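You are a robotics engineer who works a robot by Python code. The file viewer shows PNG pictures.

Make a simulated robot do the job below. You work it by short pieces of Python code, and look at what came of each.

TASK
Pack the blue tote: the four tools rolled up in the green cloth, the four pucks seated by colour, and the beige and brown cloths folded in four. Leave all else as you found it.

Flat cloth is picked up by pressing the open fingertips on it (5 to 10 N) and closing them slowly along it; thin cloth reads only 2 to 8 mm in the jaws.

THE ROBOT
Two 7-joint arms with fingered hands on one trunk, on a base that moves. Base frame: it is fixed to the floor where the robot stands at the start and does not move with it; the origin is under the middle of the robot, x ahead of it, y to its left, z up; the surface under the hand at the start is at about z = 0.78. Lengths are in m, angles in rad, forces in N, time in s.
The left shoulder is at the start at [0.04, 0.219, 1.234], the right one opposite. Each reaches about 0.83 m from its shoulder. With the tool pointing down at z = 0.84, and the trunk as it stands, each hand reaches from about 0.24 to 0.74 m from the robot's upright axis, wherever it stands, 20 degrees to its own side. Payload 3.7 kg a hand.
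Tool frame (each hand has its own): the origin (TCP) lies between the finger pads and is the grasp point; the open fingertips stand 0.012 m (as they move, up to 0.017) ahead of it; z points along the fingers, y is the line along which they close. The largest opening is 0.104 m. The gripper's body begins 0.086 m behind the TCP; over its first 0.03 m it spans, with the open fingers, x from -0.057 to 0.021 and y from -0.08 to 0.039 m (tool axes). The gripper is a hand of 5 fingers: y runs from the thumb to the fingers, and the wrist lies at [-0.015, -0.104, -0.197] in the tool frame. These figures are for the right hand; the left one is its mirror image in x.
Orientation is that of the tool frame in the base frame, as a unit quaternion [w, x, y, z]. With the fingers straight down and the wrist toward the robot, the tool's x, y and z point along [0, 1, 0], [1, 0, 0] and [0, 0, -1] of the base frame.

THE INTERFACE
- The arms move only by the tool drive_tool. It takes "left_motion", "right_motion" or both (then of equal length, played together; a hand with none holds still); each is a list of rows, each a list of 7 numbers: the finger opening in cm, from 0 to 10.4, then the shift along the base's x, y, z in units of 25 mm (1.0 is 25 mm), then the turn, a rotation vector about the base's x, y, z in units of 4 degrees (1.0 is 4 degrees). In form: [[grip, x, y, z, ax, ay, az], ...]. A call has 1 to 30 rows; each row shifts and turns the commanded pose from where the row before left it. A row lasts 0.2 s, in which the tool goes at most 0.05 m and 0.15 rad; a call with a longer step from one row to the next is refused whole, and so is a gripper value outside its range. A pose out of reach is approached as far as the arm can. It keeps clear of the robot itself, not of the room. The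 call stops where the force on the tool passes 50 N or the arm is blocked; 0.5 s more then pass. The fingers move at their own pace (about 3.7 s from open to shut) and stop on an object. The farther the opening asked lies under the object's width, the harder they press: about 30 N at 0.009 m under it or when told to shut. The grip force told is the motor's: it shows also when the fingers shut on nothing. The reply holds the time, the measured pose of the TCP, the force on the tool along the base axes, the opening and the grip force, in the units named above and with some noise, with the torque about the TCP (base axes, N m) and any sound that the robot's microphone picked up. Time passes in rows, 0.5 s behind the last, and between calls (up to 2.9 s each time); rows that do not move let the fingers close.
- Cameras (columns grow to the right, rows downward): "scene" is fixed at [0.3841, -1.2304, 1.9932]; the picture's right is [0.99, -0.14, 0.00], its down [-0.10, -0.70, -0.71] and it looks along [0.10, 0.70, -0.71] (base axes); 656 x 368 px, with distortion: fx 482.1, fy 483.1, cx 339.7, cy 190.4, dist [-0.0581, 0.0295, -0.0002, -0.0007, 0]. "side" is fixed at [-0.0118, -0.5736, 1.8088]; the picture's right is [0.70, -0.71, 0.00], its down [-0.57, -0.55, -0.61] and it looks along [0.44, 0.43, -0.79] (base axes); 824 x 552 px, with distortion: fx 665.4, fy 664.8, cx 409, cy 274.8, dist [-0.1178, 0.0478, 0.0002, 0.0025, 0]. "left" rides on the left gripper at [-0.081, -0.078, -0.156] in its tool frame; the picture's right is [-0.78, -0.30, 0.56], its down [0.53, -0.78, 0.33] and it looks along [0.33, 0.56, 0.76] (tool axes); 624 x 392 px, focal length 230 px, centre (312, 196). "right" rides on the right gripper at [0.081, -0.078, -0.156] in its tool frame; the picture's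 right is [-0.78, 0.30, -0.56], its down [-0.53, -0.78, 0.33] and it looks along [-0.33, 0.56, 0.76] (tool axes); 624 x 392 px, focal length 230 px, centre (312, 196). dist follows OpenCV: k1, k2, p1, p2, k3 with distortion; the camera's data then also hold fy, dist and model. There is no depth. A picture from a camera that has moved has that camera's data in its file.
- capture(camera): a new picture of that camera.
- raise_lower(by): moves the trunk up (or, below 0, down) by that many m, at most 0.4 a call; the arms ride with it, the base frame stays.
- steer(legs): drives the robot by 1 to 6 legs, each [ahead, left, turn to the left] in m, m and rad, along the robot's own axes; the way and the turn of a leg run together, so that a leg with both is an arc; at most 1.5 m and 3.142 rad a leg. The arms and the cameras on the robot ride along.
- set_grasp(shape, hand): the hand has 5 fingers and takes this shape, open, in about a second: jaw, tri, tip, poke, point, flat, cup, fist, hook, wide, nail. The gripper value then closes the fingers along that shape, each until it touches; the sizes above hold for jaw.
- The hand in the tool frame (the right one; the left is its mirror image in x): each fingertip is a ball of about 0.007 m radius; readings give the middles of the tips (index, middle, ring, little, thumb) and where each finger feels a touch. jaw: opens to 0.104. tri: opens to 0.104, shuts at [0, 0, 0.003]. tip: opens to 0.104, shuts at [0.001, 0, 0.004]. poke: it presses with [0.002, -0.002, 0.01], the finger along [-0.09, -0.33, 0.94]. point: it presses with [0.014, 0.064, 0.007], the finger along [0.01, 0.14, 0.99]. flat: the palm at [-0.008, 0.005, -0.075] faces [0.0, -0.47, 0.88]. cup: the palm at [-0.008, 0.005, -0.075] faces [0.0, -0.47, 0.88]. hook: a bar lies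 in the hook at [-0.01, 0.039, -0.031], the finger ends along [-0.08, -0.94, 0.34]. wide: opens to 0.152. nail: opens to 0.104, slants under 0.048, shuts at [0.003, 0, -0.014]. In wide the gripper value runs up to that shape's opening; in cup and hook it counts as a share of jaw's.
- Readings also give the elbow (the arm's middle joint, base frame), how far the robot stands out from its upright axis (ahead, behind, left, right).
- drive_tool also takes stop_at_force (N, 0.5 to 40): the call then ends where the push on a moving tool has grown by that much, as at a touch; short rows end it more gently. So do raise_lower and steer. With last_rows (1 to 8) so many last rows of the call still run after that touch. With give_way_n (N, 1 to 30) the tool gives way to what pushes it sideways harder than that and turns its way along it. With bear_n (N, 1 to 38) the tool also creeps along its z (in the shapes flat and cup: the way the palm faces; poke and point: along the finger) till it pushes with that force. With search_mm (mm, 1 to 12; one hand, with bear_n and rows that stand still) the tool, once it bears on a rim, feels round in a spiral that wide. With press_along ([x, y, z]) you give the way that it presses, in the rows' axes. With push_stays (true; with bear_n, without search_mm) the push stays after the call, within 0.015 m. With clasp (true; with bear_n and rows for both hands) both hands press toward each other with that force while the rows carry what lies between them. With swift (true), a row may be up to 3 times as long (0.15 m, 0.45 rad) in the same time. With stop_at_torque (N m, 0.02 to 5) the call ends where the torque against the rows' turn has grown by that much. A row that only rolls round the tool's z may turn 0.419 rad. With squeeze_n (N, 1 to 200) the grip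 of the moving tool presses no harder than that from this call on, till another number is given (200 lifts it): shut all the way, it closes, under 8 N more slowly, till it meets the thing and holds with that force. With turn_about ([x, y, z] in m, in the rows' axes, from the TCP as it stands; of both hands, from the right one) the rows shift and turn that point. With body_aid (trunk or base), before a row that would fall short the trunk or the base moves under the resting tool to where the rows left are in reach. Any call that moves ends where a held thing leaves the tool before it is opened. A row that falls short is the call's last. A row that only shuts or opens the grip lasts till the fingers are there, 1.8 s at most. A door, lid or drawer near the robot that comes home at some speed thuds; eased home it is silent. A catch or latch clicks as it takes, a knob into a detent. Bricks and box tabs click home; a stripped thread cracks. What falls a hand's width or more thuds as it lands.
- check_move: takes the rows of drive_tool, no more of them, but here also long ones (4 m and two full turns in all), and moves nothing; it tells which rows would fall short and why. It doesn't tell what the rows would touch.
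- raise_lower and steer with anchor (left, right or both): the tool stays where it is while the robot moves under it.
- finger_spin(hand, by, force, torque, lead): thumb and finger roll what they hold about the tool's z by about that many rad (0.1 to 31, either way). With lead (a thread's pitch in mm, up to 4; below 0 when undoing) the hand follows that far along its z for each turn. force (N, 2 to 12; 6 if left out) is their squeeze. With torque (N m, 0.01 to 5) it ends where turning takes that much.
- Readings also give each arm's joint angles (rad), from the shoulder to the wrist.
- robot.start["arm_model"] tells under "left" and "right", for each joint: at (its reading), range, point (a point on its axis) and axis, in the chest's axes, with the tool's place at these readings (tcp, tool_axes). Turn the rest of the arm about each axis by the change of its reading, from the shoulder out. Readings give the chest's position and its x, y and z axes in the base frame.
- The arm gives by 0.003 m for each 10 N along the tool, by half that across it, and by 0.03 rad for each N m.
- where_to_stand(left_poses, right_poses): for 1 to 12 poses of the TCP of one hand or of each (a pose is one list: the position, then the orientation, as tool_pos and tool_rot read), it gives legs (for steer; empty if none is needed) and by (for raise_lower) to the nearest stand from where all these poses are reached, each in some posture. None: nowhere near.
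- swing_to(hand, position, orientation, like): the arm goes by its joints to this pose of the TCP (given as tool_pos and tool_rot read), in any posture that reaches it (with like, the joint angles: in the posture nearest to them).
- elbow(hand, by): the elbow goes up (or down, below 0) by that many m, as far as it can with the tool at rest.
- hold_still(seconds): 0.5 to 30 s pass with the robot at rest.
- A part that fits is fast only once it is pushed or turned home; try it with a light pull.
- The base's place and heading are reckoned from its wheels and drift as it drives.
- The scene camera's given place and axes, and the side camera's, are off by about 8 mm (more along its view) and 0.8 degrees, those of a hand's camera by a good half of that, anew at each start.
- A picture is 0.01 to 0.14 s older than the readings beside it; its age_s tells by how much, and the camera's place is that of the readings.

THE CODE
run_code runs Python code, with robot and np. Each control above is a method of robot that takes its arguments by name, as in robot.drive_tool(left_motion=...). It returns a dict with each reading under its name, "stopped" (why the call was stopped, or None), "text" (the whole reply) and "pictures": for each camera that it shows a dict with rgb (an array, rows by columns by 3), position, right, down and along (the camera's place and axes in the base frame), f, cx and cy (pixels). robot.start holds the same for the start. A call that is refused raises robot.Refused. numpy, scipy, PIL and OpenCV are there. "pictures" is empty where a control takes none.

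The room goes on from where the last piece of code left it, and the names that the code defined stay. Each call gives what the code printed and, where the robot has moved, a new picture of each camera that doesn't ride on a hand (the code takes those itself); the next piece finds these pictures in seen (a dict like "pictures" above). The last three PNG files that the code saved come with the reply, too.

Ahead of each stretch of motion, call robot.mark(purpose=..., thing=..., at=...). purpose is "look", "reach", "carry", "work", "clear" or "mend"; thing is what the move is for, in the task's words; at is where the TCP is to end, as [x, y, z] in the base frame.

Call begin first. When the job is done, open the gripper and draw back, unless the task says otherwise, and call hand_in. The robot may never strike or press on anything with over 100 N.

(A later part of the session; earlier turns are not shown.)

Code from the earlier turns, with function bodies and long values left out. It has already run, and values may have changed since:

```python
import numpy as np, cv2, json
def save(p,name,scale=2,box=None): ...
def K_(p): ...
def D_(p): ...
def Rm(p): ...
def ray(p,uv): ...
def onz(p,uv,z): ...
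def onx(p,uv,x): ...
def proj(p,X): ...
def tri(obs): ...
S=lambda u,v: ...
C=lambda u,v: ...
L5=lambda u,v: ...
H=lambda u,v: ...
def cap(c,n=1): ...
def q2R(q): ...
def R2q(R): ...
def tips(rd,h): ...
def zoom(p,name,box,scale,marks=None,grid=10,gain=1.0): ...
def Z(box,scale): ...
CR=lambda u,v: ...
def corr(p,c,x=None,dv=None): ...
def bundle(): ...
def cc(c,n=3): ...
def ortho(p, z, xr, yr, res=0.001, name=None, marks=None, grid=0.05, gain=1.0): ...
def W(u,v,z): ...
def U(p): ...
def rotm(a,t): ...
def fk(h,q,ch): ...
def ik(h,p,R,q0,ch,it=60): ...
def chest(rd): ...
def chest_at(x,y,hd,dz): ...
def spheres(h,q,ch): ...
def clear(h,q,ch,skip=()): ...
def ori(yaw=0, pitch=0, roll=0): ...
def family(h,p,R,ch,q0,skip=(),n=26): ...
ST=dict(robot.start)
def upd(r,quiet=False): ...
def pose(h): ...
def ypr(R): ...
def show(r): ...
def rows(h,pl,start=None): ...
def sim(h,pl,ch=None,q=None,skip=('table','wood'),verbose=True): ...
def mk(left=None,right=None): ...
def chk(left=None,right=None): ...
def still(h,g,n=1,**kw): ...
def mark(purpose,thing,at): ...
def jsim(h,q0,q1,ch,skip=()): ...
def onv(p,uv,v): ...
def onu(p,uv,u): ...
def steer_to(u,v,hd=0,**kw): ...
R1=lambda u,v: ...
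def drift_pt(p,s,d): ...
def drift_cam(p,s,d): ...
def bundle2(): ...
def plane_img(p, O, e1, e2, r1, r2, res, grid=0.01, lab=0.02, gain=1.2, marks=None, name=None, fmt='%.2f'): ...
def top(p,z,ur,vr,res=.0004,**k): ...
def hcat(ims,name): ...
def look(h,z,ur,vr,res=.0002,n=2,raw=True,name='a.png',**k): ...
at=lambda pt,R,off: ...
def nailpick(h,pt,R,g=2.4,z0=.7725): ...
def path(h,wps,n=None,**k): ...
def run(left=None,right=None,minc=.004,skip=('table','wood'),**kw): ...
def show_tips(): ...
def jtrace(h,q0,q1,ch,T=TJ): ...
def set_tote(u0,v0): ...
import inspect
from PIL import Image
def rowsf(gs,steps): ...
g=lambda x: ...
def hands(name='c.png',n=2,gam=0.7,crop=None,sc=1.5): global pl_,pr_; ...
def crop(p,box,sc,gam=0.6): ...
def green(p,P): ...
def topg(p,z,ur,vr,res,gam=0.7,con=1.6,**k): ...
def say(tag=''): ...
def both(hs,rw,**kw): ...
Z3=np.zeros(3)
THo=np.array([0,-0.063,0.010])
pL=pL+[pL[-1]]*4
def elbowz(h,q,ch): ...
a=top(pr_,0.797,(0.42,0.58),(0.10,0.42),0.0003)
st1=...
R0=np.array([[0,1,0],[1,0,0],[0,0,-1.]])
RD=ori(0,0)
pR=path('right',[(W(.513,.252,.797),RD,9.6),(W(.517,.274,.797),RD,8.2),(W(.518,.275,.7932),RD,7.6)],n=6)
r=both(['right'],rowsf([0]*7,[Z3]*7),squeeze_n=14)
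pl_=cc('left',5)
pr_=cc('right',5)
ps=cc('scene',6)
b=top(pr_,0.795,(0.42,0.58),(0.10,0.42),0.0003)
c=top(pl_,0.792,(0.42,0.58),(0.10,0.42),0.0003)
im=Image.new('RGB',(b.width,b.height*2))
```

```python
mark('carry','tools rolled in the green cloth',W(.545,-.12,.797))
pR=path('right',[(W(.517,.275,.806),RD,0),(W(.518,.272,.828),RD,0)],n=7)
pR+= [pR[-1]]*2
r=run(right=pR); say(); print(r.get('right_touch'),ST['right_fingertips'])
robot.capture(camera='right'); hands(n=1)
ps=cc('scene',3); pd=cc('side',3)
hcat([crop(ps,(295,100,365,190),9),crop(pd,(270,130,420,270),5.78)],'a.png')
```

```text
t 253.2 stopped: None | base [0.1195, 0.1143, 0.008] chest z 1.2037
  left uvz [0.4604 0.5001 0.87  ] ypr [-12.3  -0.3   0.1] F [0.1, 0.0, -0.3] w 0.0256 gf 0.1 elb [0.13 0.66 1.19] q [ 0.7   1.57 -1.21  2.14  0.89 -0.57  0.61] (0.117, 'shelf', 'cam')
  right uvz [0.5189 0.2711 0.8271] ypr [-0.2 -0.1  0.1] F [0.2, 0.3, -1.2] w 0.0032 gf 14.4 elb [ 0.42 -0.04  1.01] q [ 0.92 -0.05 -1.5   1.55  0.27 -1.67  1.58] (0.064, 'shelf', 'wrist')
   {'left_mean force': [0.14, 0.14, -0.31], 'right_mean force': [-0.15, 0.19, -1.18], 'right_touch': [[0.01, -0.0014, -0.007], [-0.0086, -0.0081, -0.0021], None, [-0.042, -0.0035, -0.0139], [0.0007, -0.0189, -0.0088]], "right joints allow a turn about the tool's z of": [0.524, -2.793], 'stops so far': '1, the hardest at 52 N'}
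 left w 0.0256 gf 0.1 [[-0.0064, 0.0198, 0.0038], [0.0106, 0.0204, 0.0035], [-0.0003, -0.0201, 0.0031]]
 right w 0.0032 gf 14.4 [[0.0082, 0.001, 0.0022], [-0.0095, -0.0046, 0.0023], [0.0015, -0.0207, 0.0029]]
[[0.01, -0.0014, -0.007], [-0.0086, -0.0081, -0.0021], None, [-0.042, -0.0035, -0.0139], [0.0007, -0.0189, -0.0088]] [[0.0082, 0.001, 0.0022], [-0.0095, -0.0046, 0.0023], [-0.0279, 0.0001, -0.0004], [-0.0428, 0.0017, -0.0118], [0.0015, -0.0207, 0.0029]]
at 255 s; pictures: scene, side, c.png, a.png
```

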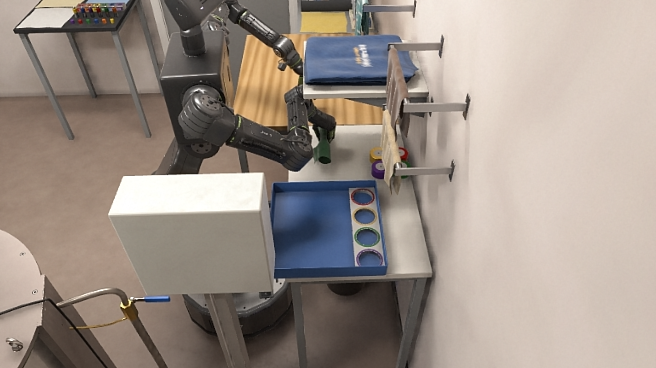

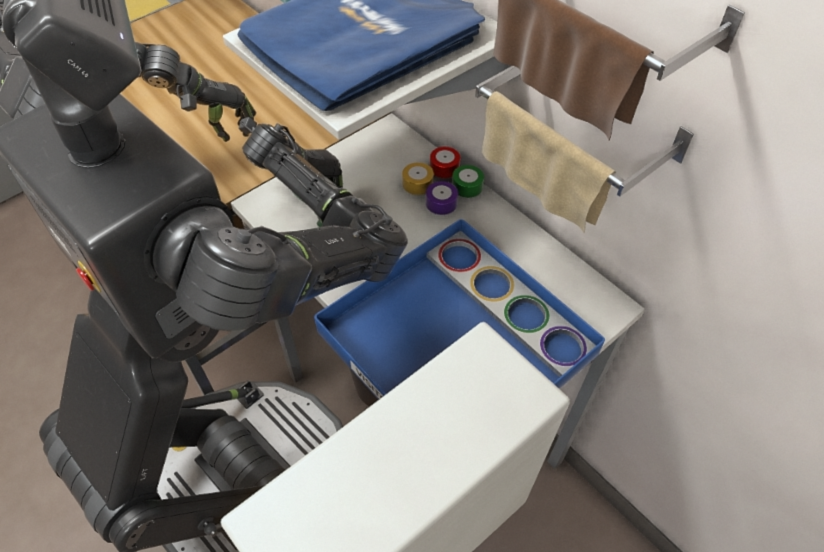

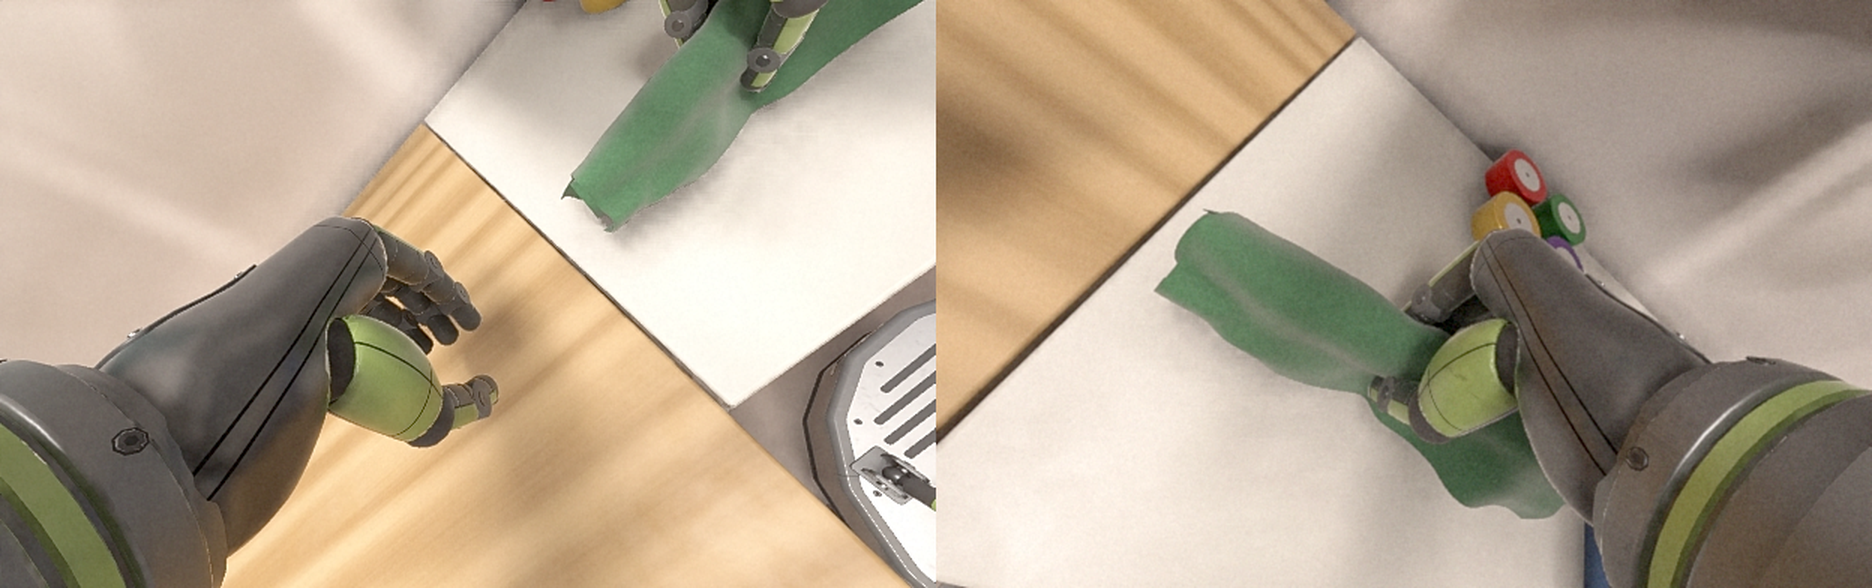

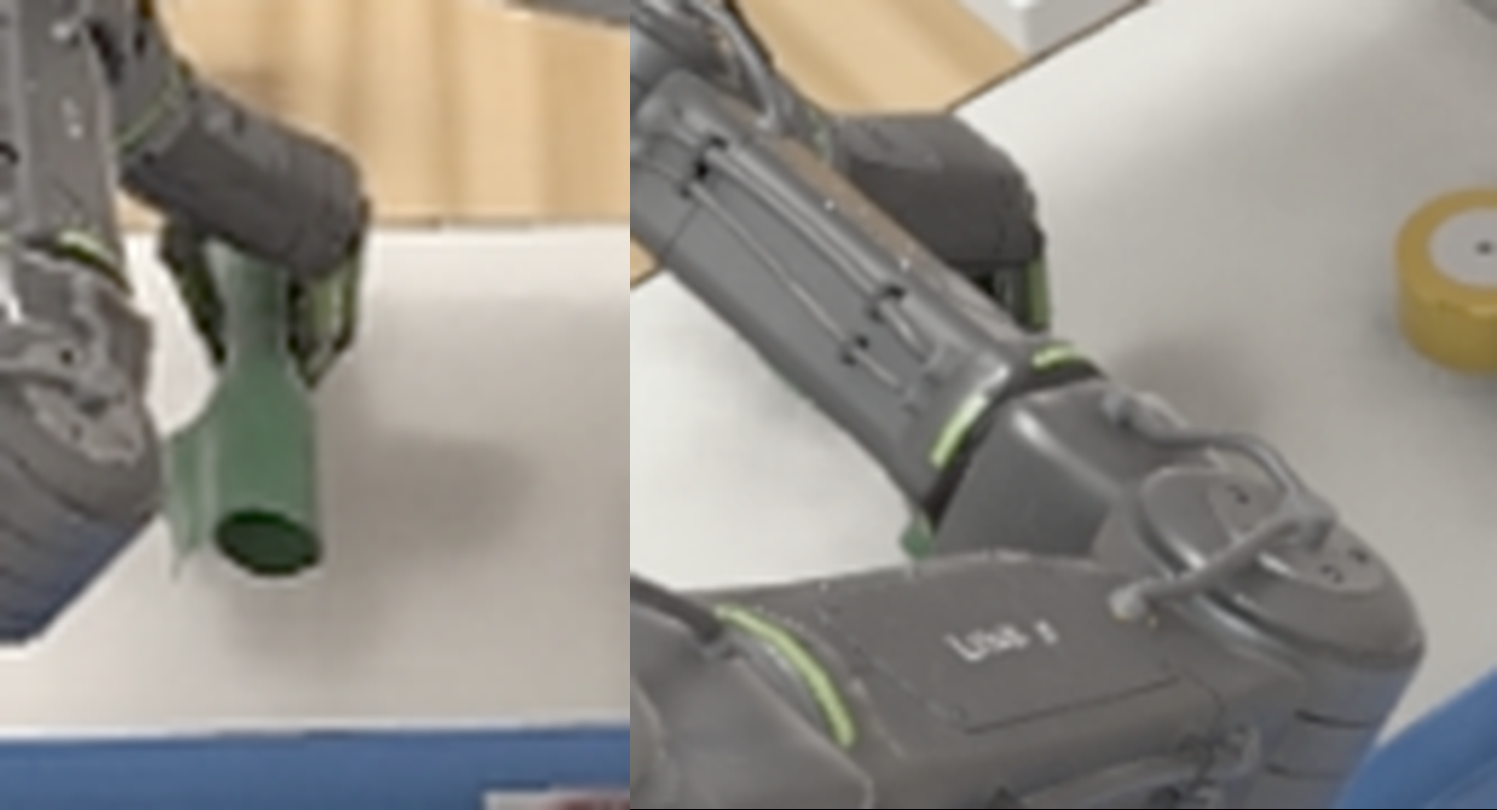

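```python
c1=path('right',[(W(.525,.255,.862),RD,0),(W(.545,.20,.876),RD,0),(W(.56,.13,.878),RD,0)],n=12)
chk(None,c1)
r=run(right=c1); say()
ch=chest(ST); q=np.array(ST['right_joint angles'])
f=family('right',*pose('right'),ch,q,skip=('table','wood'))
c2=path('right',[(W(.575,-.10,.875),RD,4),(W(.575,-.12,.84),RD,4),(W(.54,-.12,.795),RD,4)])
for e,qq,c in f[:14]:
    print(np.round(e,3),np.round(qq,2),c,end=' -> ')
    sim('right',c2,q=qq)
```

```text
sim right 12 rows worst (0.012, 'shelf', 'wrist', 8) ikerr 0.0002 elbow [ 0.43 -0.18  1.04] q [ 0.98  0.39 -1.36  1.94  0.4  -1.66  1.45]
 check: ['every row is in reach']
t 261.3 stopped: None | base [0.1195, 0.1143, 0.008] chest z 1.2029
  left uvz [0.4603 0.5003 0.8699] ypr [-12.3  -0.3   0.1] F [-0.1, -0.5, -0.2] w 0.0256 gf 0.1 elb [0.13 0.66 1.19] q [ 0.7   1.57 -1.21  2.14  0.9  -0.57  0.6 ] (0.117, 'shelf', 'cam')
  right uvz [0.5596 0.1309 0.8782] ypr [-0.2  0.1  0.1] F [-0.2, 0.1, -1.2] w 0.0034 gf 14.3 elb [ 0.44 -0.18  1.06] q [ 1.05  0.39 -1.44  1.94  0.44 -1.65  1.51] (0.011, 'shelf', 'wrist')
   {'right_touch': [[0.0095, 0.0008, -0.0115], None, None, None, [0.0019, -0.0202, -0.0157]], "right joints allow a turn about the tool's z of": [1.571, -4.189], 'stops so far': '1, the hardest at 52 N'}
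 left w 0.0256 gf 0.1 [[-0.0064, 0.0198, 0.0038], [0.0106, 0.0204, 0.0035], [-0.0003, -0.0201, 0.0031]]
 right w 0.0034 gf 14.3 [[0.0082, 0.001, 0.0022], [-0.0101, -0.0055, 0.0016], [0.0011, -0.0191, 0.0018]]
[0.223 0.017 0.918] [ 0.16 -0.37 -0.37  1.94 -0.53 -1.58  0.25] (0.018, 'shelf', 'wrist') ->  sim right 12 rows worst (0.019, 'shelf', 'wrist', 0) ikerr 0.0001 elbow [ 0.17 -0.09  0.89] q [-0.06 -0.03  0.24  2.07  0.09 -1.37 -0.15]
[ 0.232 -0.001  0.913] [ 0.19 -0.31 -0.41  1.94 -0.49 -1.61  0.32] (0.018, 'shelf', 'wrist') ->  sim right 12 rows worst (0.018, 'shelf', 'wrist', 0) ikerr 0.0001 elbow [ 0.16 -0.11  0.89] q [-0.08  0.04  0.19  2.07  0.12 -1.36 -0.08]
[ 0.248 -0.03   0.909] [ 0.24 -0.21 -0.49  1.94 -0.4  -1.67  0.43] (0.017, 'shelf', 'wrist') ->  sim right 12 rows worst (0.017, 'shelf', 'wrist', 0) ikerr 0.0001 elbow [ 0.16 -0.15  0.89] q [-0.09  0.17  0.11  2.07  0.16 -1.34  0.06]
[ 0.266 -0.059  0.909] [ 0.29 -0.11 -0.56  1.94 -0.32 -1.71  0.54] (0.016, 'shelf', 'wrist') ->  sim right 12 rows worst (0.016, 'shelf', 'wrist', 0) ikerr 0.0001 elbow [ 0.16 -0.19  0.9 ] q [-0.1   0.3   0.02  2.07  0.2  -1.32  0.21]
[ 0.284 -0.086  0.913] [ 0.36 -0.02 -0.64  1.94 -0.23 -1.74  0.65] (0.015, 'shelf', 'wrist') ->  sim right 12 rows worst (0.004, 'switch', 'upper', 8) ikerr 0.0001 elbow [ 0.17 -0.23  0.92] q [-0.1   0.44 -0.08  2.07  0.23 -1.29  0.36]
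[ 0.302 -0.11   0.921] [ 0.42  0.06 -0.73  1.94 -0.14 -1.76  0.77] (0.014, 'shelf', 'wrist') ->  sim right 12 rows worst (-0.03, 'switch', 'upper', 7) ikerr 0.0001 elbow [ 0.18 -0.27  0.94] q [-0.08  0.59 -0.19  2.07  0.27 -1.25  0.52]
[ 0.321 -0.133  0.933] [ 0.5   0.13 -0.81  1.94 -0.05 -1.77  0.88] (0.014, 'shelf', 'wrist') ->  sim right 12 rows worst (-0.06, 'switch', 'upper', 7) ikerr 0.0001 elbow [ 0.19 -0.3   0.96] q [-0.03  0.74 -0.32  2.07  0.29 -1.2   0.69]
[ 0.34  -0.153  0.948] [ 0.58  0.2  -0.91  1.94  0.04 -1.77  0.99] (0.013, 'shelf', 'wrist') ->  sim right 12 rows worst (-0.06, 'wbox', 'upper', 8) ikerr 0.0001 elbow [ 0.21 -0.33  1.  ] q [ 0.06  0.87 -0.49  2.07  0.31 -1.15  0.86]
[ 0.357 -0.17   0.965] [ 0.66  0.26 -1.    1.94  0.13 -1.76  1.1 ] (0.013, 'shelf', 'wrist') ->  sim right 12 rows worst (-0.06, 'wbox', 'upper', 7) ikerr 0.0001 elbow [ 0.23 -0.35  1.03] q [ 0.19  0.99 -0.68  2.07  0.32 -1.11  1.01]
[ 0.375 -0.184  0.985] [ 0.75  0.31 -1.1   1.94  0.21 -1.74  1.21] (0.012, 'shelf', 'wrist') ->  sim right 12 rows worst (-0.06, 'wbox', 'upper', 6) ikerr 0.0001 elbow [ 0.25 -0.36  1.05] q [ 0.33  1.07 -0.88  2.07  0.32 -1.07  1.13]
[ 0.391 -0.195  1.008] [ 0.84  0.35 -1.21  1.94  0.3  -1.72  1.31] (0.012, 'shelf', 'wrist') ->  sim right 12 rows worst (-0.06, 'wbox', 'upper', 5) ikerr 0.0001 elbow [ 0.27 -0.36  1.07] q [ 0.49  1.11 -1.08  2.07  0.32 -1.04  1.24]
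[ 0.406 -0.203  1.031] [ 0.94  0.38 -1.32  1.94  0.37 -1.68  1.41] (0.012, 'shelf', 'wrist') ->  sim right 12 rows worst (-0.06, 'wbox', 'upper', 5) ikerr 0.0001 elbow [ 0.28 -0.37  1.09] q [ 0.64  1.14 -1.27  2.07  0.32 -1.02  1.32]
[ 0.42  -0.208  1.057] [ 1.05  0.39 -1.43  1.94  0.45 -1.64  1.51] (0.012, 'shelf', 'wrist') ->  sim right 12 rows worst (-0.06, 'wbox', 'upper', 5) ikerr 0.0001 elbow [ 0.29 -0.37  1.1 ] q [ 0.79  1.15 -1.45  2.07  0.31 -1.    1.4 ]
[ 0.42  -0.208  1.057] [ 1.05  0.39 -1.43  1.94  0.45 -1.64  1.51] (0.012, 'shelf', 'wrist') ->  sim right 12 rows worst (-0.06, 'wbox', 'upper', 5) ikerr 0.0001 elbow [ 0.29 -0.37  1.1 ] q [ 0.79  1.15 -1.45  2.07  0.31 -1.    1.4 ]
at 261 s; pictures: scene, side
```

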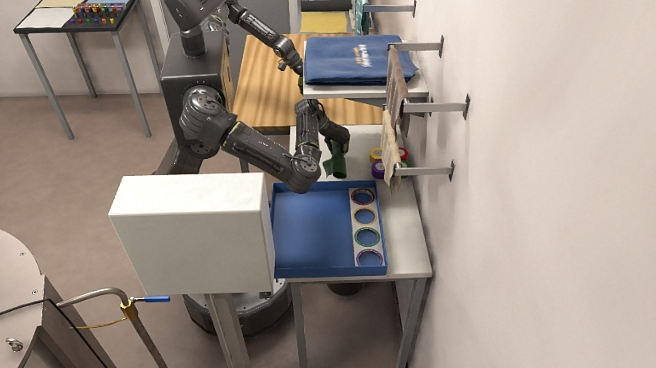

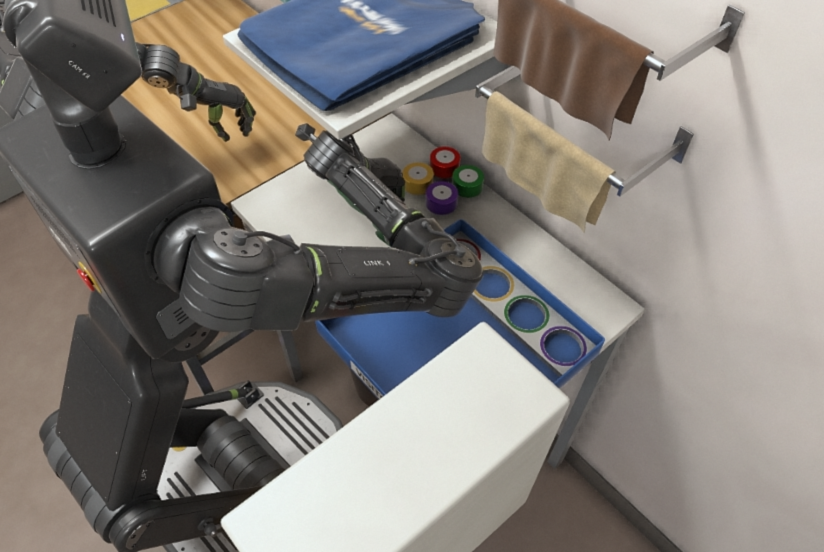

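```python
r=robot.elbow(hand='right',by=-0.16); upd(r); say()
c2=path('right',[(W(.57,-.10,.875),RD,0),(W(.575,-.12,.84),RD,0),(W(.54,-.12,.795),RD,0)])
chk(None,c2)
robot.capture(camera='right'); pr_=cc('right',1)
crop(pr_,(0,0,624,392),2,0.8).save('a.png')
```

```text
t 266.2 stopped: None | base [0.1195, 0.1143, 0.008] chest z 1.2039
  left uvz [0.4599 0.5007 0.8698] ypr [-12.3  -0.3  -0. ] F [0.1, -0.1, -0.3] w 0.0256 gf 0.0 elb [0.13 0.66 1.19] q [ 0.7   1.57 -1.21  2.14  0.89 -0.57  0.6 ] (0.118, 'shelf', 'cam')
  right uvz [0.5588 0.1308 0.8779] ypr [ 0.2  0.  -0.2] F [0.0, 0.1, -1.3] w 0.0034 gf 14.0 elb [ 0.27 -0.04  0.91] q [ 0.29 -0.12 -0.56  1.94 -0.32 -1.71  0.53] (0.015, 'shelf', 'wrist')
   {'right_touch': [[0.0101, 0.0004, -0.0153], None, None, None, [0.0007, -0.0192, -0.0177]], 'stops so far': '1, the hardest at 52 N'}
 left w 0.0256 gf 0.0 [[-0.0064, 0.0198, 0.0038], [0.0106, 0.0204, 0.0035], [-0.0003, -0.0201, 0.0031]]
 right w 0.0034 gf 14.0 [[0.0073, 0.0005, 0.0029], [-0.0101, -0.0055, 0.0016], [0.0007, -0.0182, 0.0017]]
 sim right 12 rows worst (0.016, 'shelf', 'wrist', 0) ikerr 0.0002 elbow [ 0.16 -0.19  0.9 ] q [-0.1   0.3   0.02  2.07  0.2  -1.31  0.2 ]
 check: ['every row is in reach']
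at 267 s; pictures: scene, side, a.png
```

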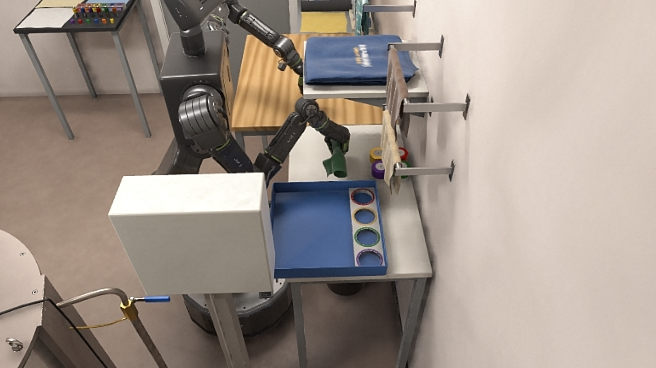

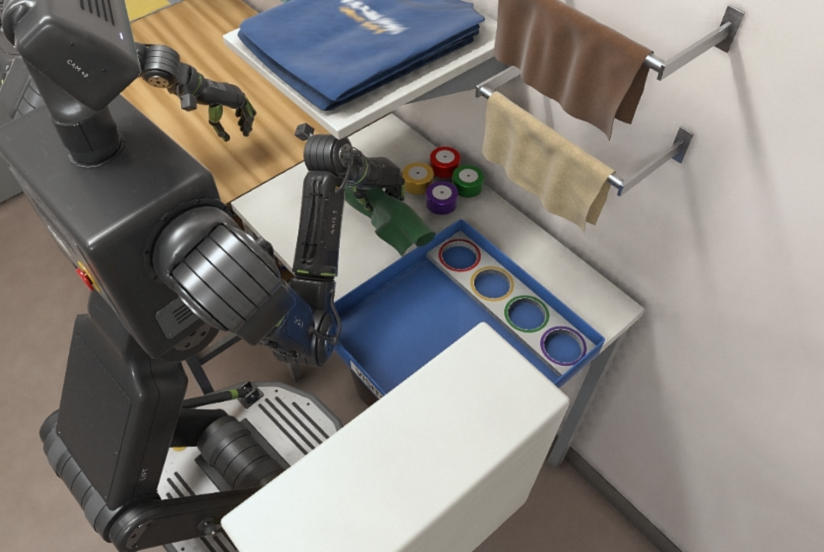

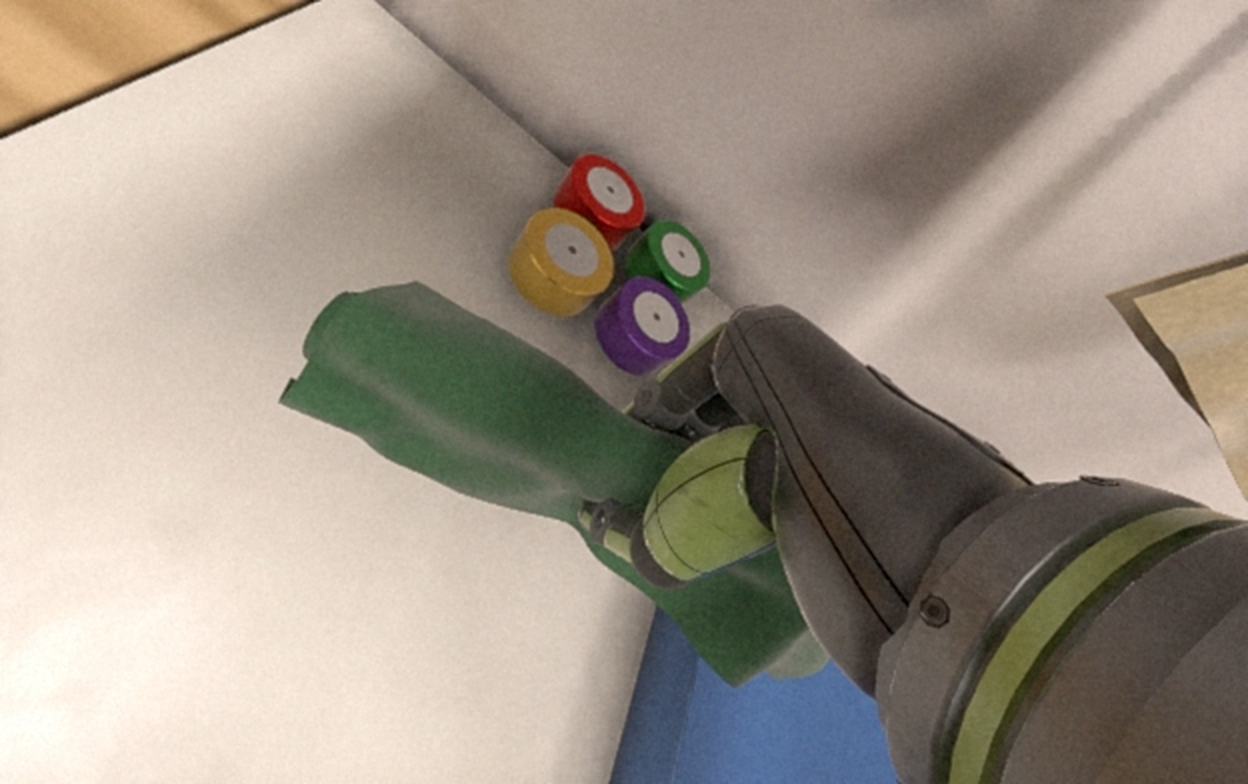

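```python
c2=path('right',[(W(.565,-.03,.876),RD,0)],n=8)
r=run(right=c2,stop_at_force=None) if False else run(right=c2)
c2=path('right',[(W(.568,-.118,.868),RD,0)],n=6)
chk(None,c2)
if U(np.array(ST['right_elbow']))[1]>-0.17:
    r=run(right=c2); say()
robot.capture(camera='right'); pr_=cc('right',1); pd=cc('side',2); ps=cc('scene',2)
hcat([crop(pr_,(100,60,480,392),2.4,0.8),crop(pd,(380,190,600,400),3.8,.8),crop(ps,(290,160,400,290),6.1,.8)],'a.png')
```

```text
t 271.8 stopped: None | base [0.1195, 0.1143, 0.008] chest z 1.2039
  left uvz [0.4603 0.4999 0.8699] ypr [-12.3  -0.3   0.1] F [0.3, -0.1, -0.2] w 0.0256 gf 0.1 elb [0.13 0.66 1.2 ] q [ 0.7   1.57 -1.21  2.14  0.9  -0.57  0.6 ] (0.118, 'shelf', 'cam')
  right uvz [ 0.5658 -0.0307  0.8763] ypr [-0.2 -0.   0.2] F [0.0, 0.4, -1.5] w 0.0034 gf 13.9 elb [ 0.27 -0.21  0.92] q [ 0.25  0.41 -0.39  2.15  0.16 -1.65  0.6 ] (0.02, 'switch', 'upper')
   {'right_touch': [None, None, None, None, [0.0011, -0.019, -0.0185]], "right joints allow a turn about the tool's z of": [1.047, -4.014], 'stops so far': '1, the hardest at 52 N'}
 sim right 6 rows worst (-0.032, 'switch', 'upper', 5) ikerr 0.0002 elbow [ 0.23 -0.26  0.94] q [ 0.12  0.59 -0.16  2.13  0.37 -1.48  0.49]
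 check: ['every row is in reach']
at 273 s; pictures: scene, side
```

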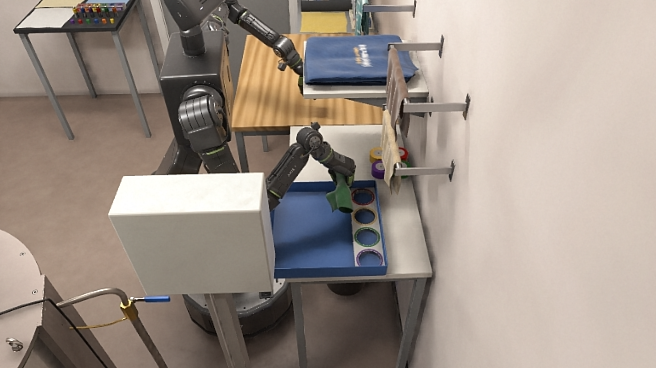

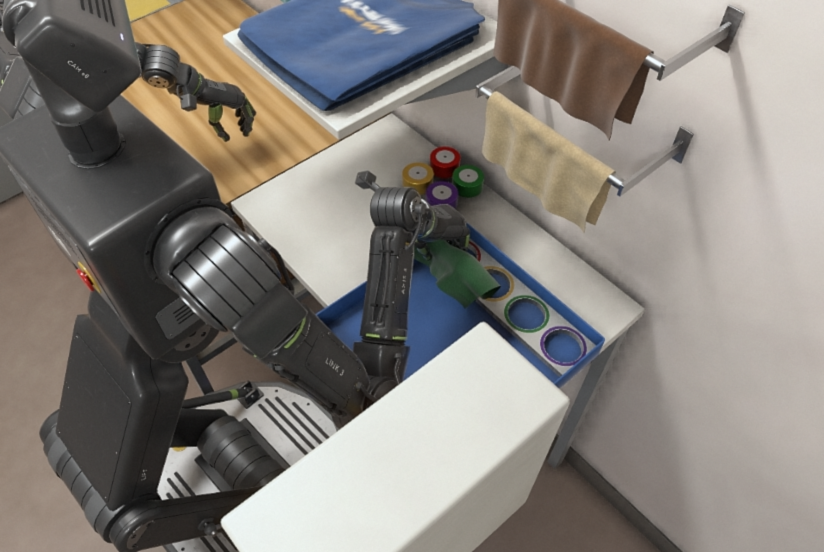

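```python
r=robot.elbow(hand='right',by=-0.05); upd(r); say()
c2=path('right',[(W(.568,-.112,.868),RD,0)],n=6)
c3=path('right',[(W(.568,-.112,.84),RD,0),(W(.535,-.112,.797),RD,0)],start=c2[-1][:2])
chk(None,c2+c3)
robot.capture(camera='right'); pr_=cc('right',1); pd=cc('side',2); ps=cc('scene',2)
hcat([crop(pr_,(100,60,480,392),2,0.8),crop(pd,(380,190,600,400),3.16,.8),crop(ps,(290,160,400,290),4.5,.8)],'a.png')
```

```text
t 277.1 stopped: None | base [0.1195, 0.1143, 0.008] chest z 1.204
  left uvz [0.4603 0.4997 0.87  ] ypr [-12.3  -0.3   0.1] F [-0.1, -0.6, -0.5] w 0.0256 gf 0.0 elb [0.13 0.66 1.2 ] q [ 0.7   1.57 -1.21  2.14  0.9  -0.57  0.6 ] (0.118, 'shelf', 'cam')
  right uvz [ 0.565  -0.0306  0.8755] ypr [-0.2 -0.1  0.1] F [-0.1, 0.2, -1.5] w 0.0032 gf 14.0 elb [ 0.24 -0.14  0.9 ] q [ 0.17  0.18 -0.21  2.15  0.01 -1.67  0.33] (0.046, 'toteN', 'elbow')
   {'right_touch': [None, None, None, None, [0.0008, -0.0192, -0.0175]], 'right hand out of reach, approached as far as the arm can': 'row 1', 'stops so far': '1, the hardest at 52 N'}
 left w 0.0256 gf 0.0 [[-0.0064, 0.0198, 0.0038], [0.0106, 0.0204, 0.0035], [-0.0003, -0.0201, 0.0031]]
 right w 0.0032 gf 14.0 [[0.0073, 0.0005, 0.0029], [-0.0102, -0.0034, 0.0018], [0.0007, -0.0182, 0.0017]]
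 sim right 9 rows worst (0.041, 'switch', 'upper', 5) ikerr 0.0001 elbow [ 0.16 -0.18  0.9 ] q [-0.11  0.29  0.    2.09  0.17 -1.33  0.22]
 check: ['every row is in reach']
at 278 s; pictures: scene, side, a.png
```

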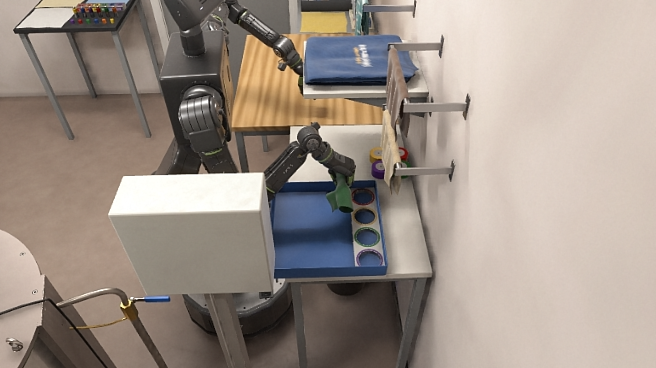

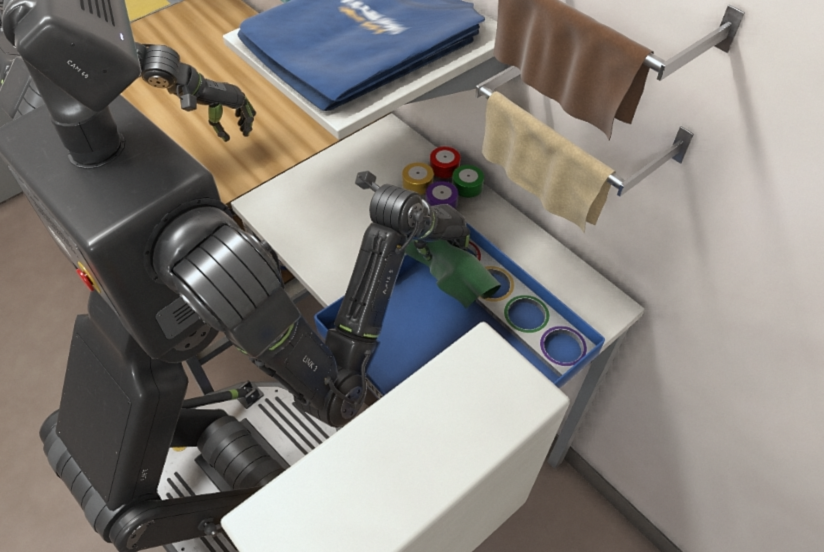

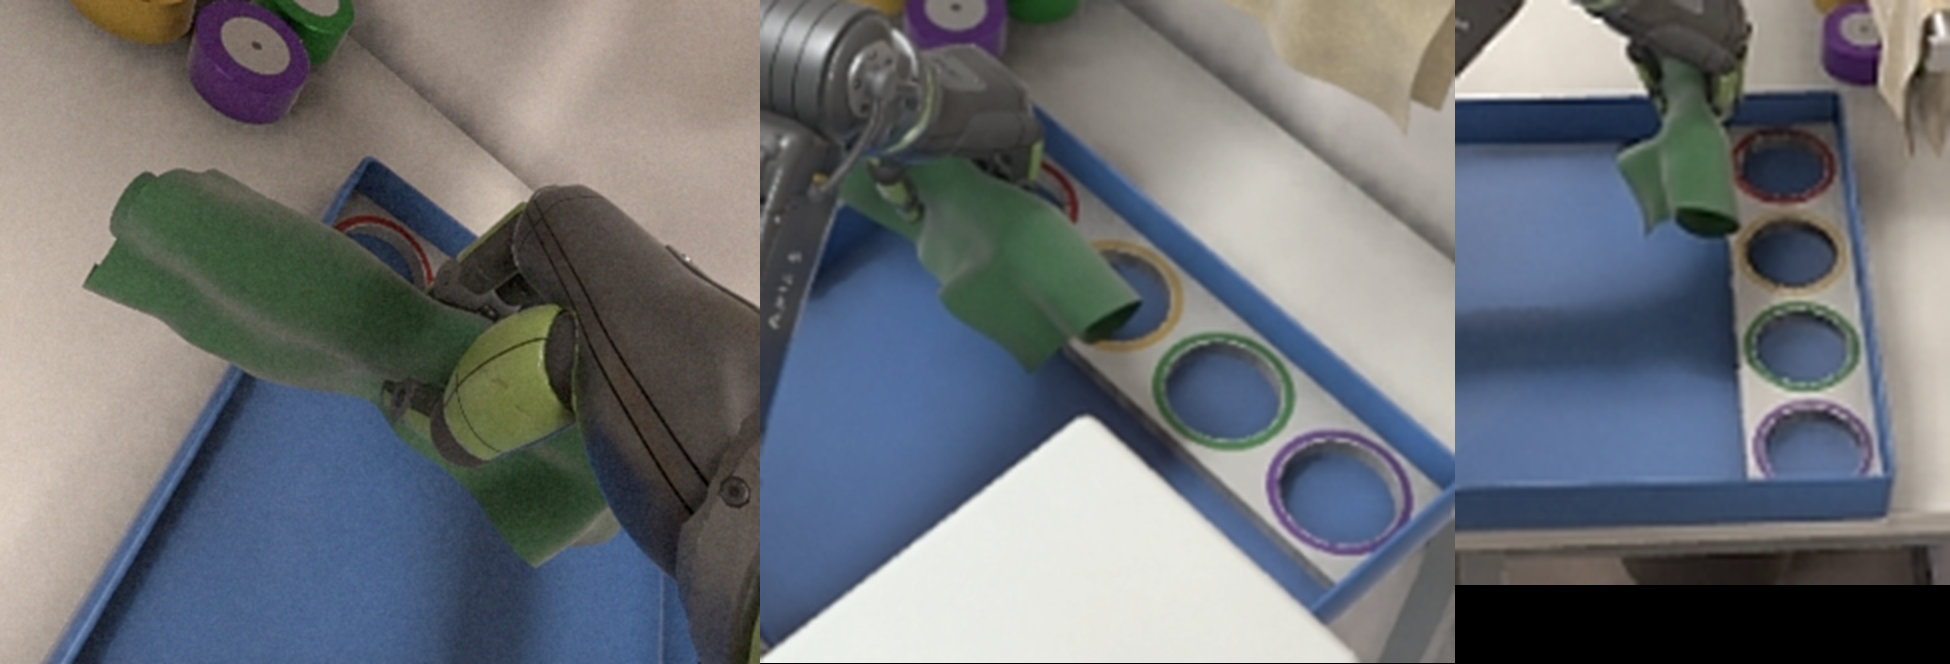

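```python
pr_=cc('right',2)
a=top(pr_,0.80,(0.50,0.70),(-0.30,0.10),0.0004)
pd=cc('side',3)
b=top(pd,0.797,(0.50,0.70),(-0.34,0.06),0.0004)
im=Image.new('RGB',(a.width,a.height*2)); im.paste(a,(0,0)); im.paste(b,(0,a.height)); im.save('a.png')
c2=path('right',[(W(.575,-.10,.872),ori(0,10),0),(W(.585,-.12,.850),ori(0,22),0)],n=9)
c3=path('right',[(W(.580,-.12,.826),ori(0,25),0),(W(.555,-.12,.812),ori(0,22),0),(W(.535,-.12,.798),ori(0,12),0)],n=12,start=c2[-1][:2])
chk(None,c2); chk(None,c2+c3)
```

```text
sim right 9 rows worst (0.046, 'toteN', 'elbow', 0) ikerr 0.0001 elbow [ 0.14 -0.19  0.9 ] q [-0.17  0.3   0.03  2.14  0.09 -0.94  0.25]
 check: ['every row is in reach']
 sim right 21 rows worst (0.046, 'toteN', 'elbow', 0) ikerr 0.0002 elbow [ 0.11 -0.19  0.91] q [-0.27  0.3   0.02  2.13  0.11 -1.01  0.25]
 check: ['every row is in reach']
at 283 s; pictures: scene, side, a.png
```

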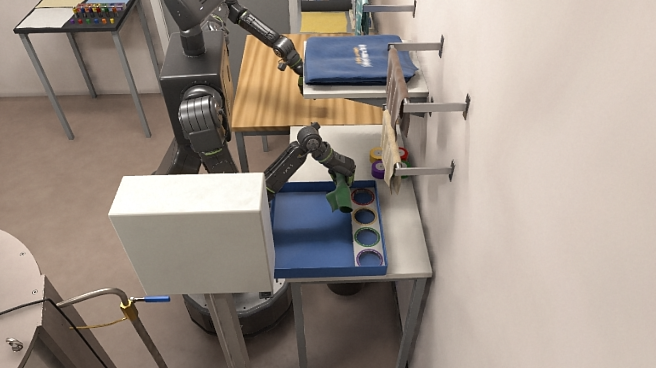

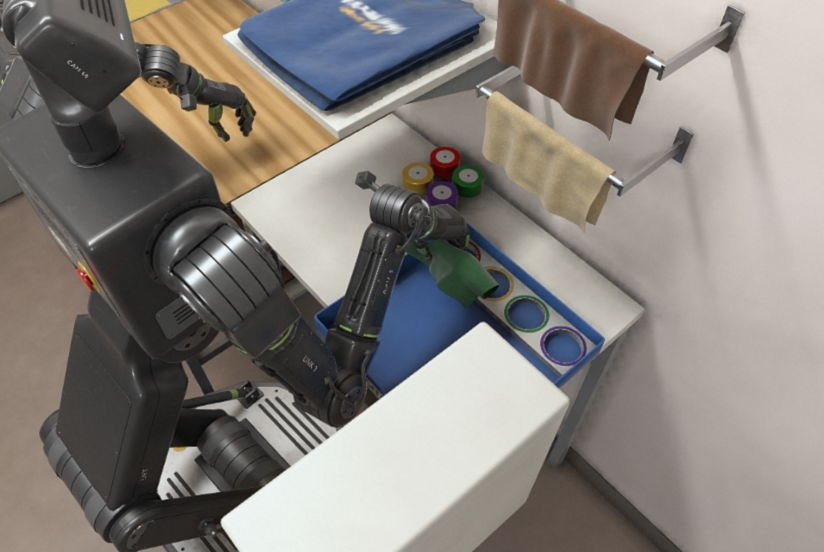

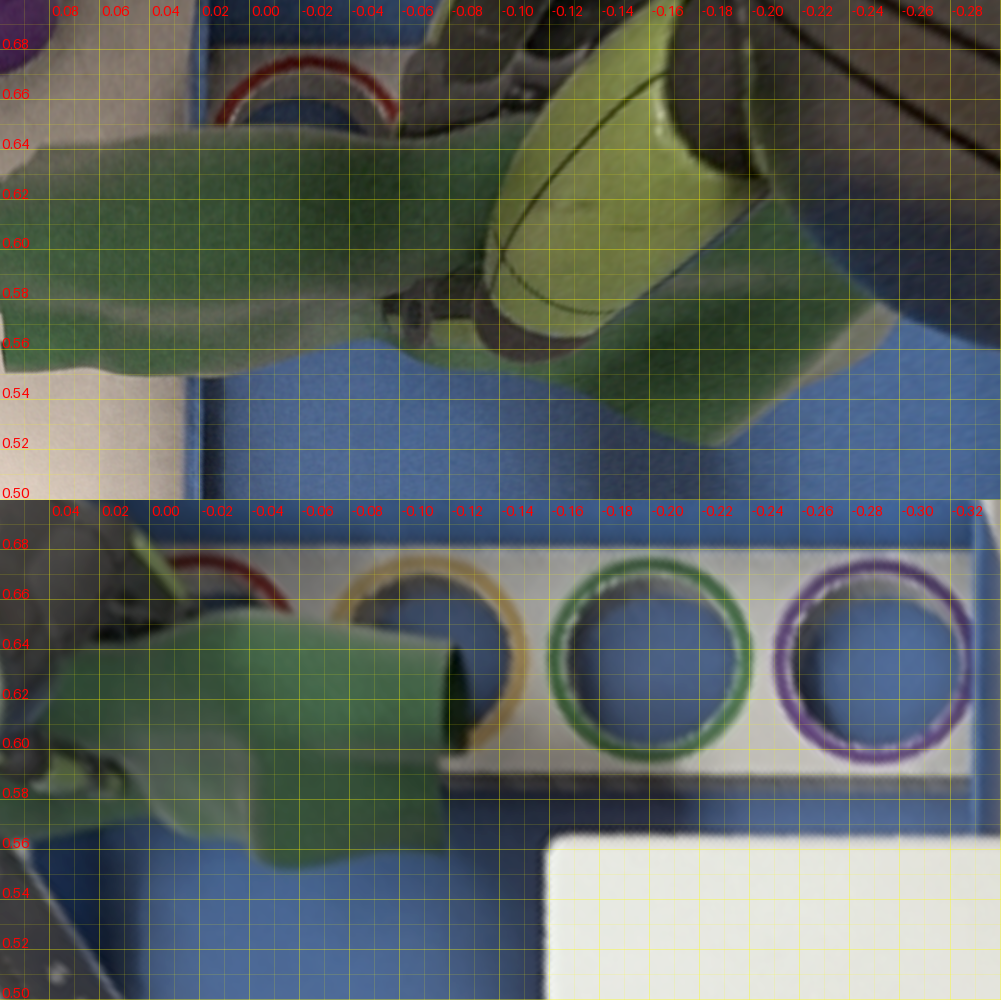

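```python
c2=path('right',[(W(.578,-.10,.872),ori(0,10),0),(W(.595,-.12,.852),ori(0,22),0),(W(.597,-.121,.832),ori(0,28),0)],n=11)
r=run(right=c2); say()
robot.capture(camera='right'); pr_=cc('right',1); pd=cc('side',2); ps=cc('scene',2)
hcat([crop(pr_,(100,60,480,392),2,0.8),crop(pd,(380,190,600,400),3.16,.8),crop(ps,(290,160,400,290),4.5,.8)],'a.png')
```

```text
t 288.9 stopped: None | base [0.1195, 0.1143, 0.008] chest z 1.2039
  left uvz [0.4598 0.4997 0.8702] ypr [-12.3  -0.3   0.1] F [0.1, -0.5, -0.3] w 0.0256 gf 0.2 elb [0.13 0.66 1.2 ] q [ 0.7   1.57 -1.21  2.14  0.9  -0.57  0.6 ] (0.118, 'shelf', 'cam')
  right uvz [ 0.5972 -0.1212  0.8328] ypr [-0.  28.5 -0.1] F [0.4, 0.3, -1.3] w 0.0032 gf 14.0 elb [ 0.13 -0.18  0.9 ] q [-0.22  0.27  0.02  2.05  0.01 -0.71  0.28] (0.058, 'switch', 'elbow')
   {'right_touch': [[0.0106, 0.0012, -0.0155], None, None, None, [0.0014, -0.0182, -0.0179]], "right joints allow a turn about the tool's z of": [0.349, -1.047], 'stops so far': '1, the hardest at 52 N'}
 left w 0.0256 gf 0.2 [[-0.0064, 0.0198, 0.0038], [0.0106, 0.0204, 0.0035], [-0.0003, -0.0201, 0.0031]]
 right w 0.0032 gf 14.0 [[0.007, -0.0012, 0.0029], [-0.0102, -0.0034, 0.0018], [0.0021, -0.0168, 0.0024]]
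at 290 s; pictures: scene, side, a.png
```

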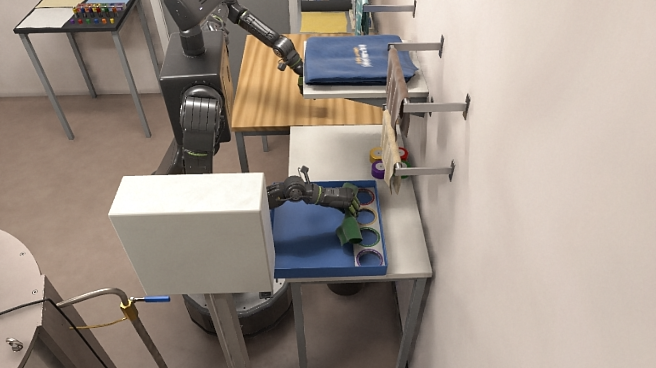

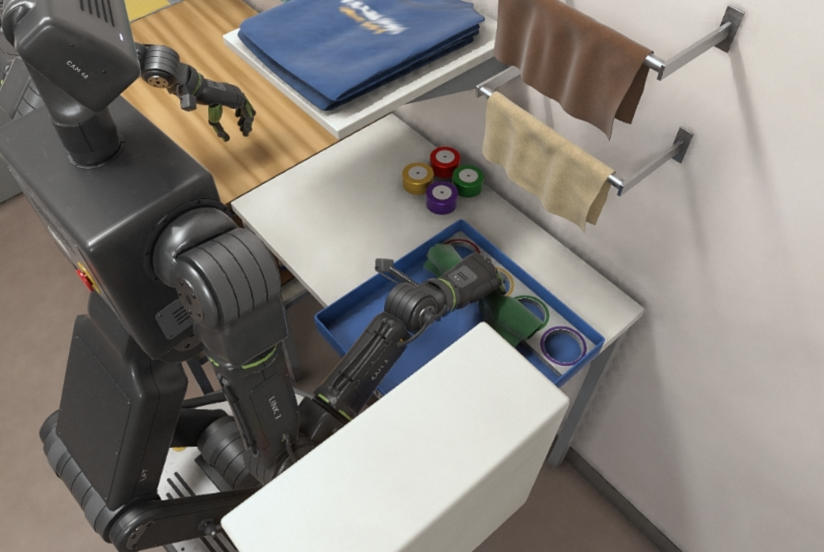

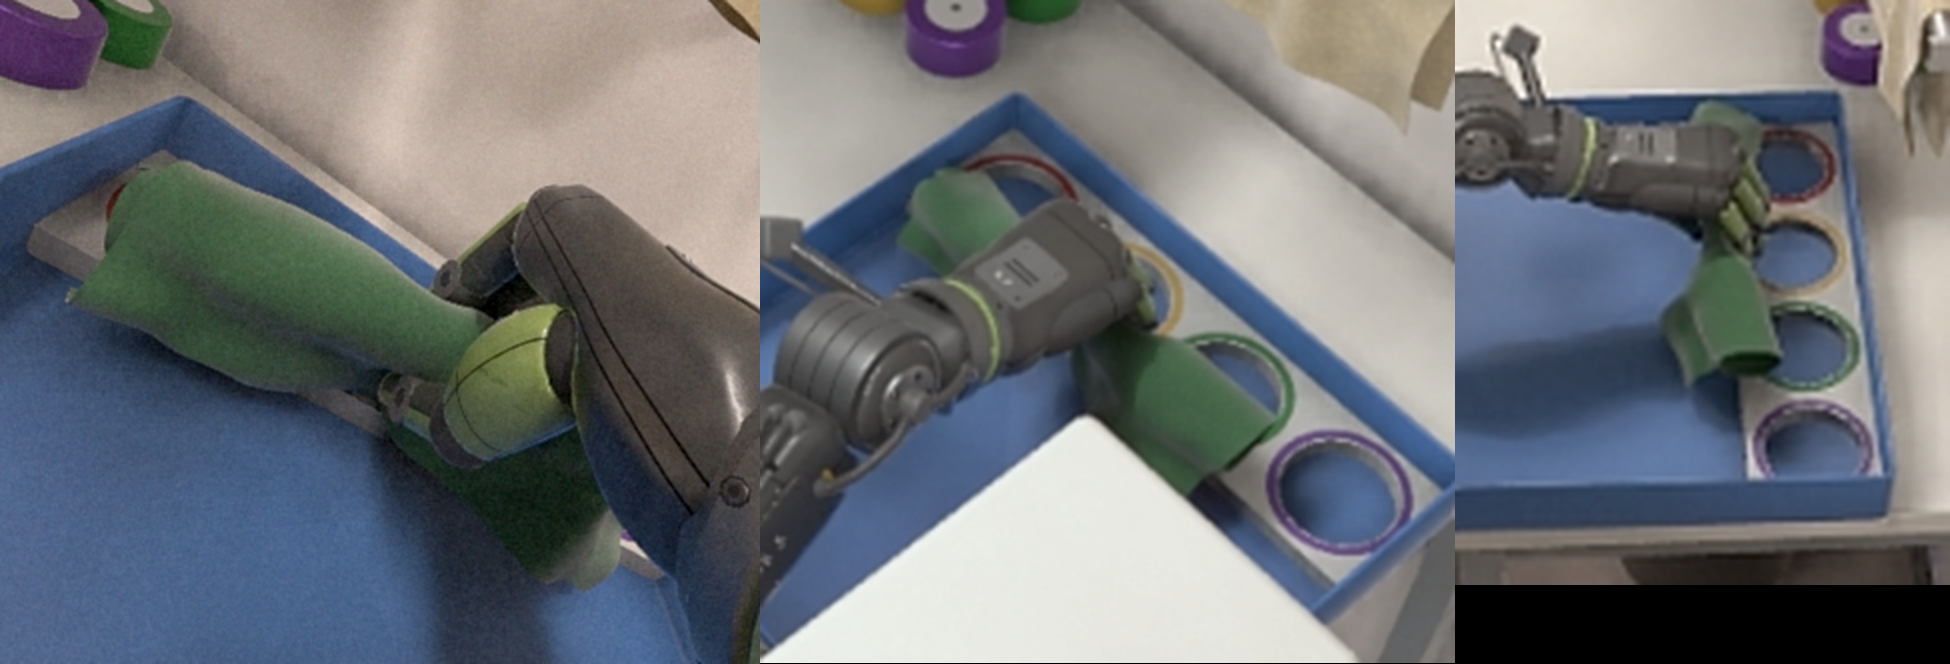

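```python
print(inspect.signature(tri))
def T(*obs):
    try: o=tri(*obs)
    except TypeError: o=tri(list(obs))
    return o
for nm,obs in [('right corner',[(ps,(342.2,245.6)),(pd,(515.4,346.6))]),('left corner',[(pr_,(134,209)),(pd,(423.7,267.5))]),('tube right end top',[(ps,(358.5,237.5)),(pd,(537.5,327.0))])]:
    o=T(*obs); 
    print(nm, np.round(U(o[0] if isinstance(o,tuple) else o),4), o[1] if isinstance(o,tuple) else '')
```

```text
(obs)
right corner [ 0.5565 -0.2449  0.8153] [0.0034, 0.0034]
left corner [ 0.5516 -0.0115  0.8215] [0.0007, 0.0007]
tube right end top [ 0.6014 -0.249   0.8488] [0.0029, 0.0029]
at 290 s; pictures: none, as the robot has not moved
```

```python
c3=path('right',[(W(.52,-.122,.835),ori(0,18),0),(W(.445,-.122,.822),ori(0,7),0),(W(.425,-.122,.803),ori(0,3),0)],n=14)
chk(None,c3)
c4=path('right',[(W(.425,-.122,.795),ori(0,3),0),(W(.44,-.122,.84),ori(0,0),0),(W(.44,-.122,.825),ori(0,-10),0),(W(.37,-.122,.82),ori(0,-10),0)],n=12,start=c3[-1][:2])
chk(None,c3+c4)
```

```text
sim right 14 rows worst (0.051, 'wbox', 'upper', 10) ikerr 0.0002 elbow [ 0.03 -0.21  0.94] q [-0.56  0.34  0.07  2.4   0.14 -1.15  0.3 ]
 check: ['every row is in reach']
 sim right 26 rows worst (0.012, 'wbox', 'upper', 25) ikerr 0.0077 elbow [ 0.05 -0.25  0.96] q [-0.55  0.48  0.07  2.48  0.29 -1.45  0.41]
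 check: ['right hand would fall short: row 26 (row 26: joint 4 at its end (1 is at the shoulder); short by 0.007 m and 0.0 rad; the last pose is in reach with the trunk moved by -0.35 m; with body_aid the robot looks for a place from which the rows are in reach)']
at 293 s; pictures: scene, side
```

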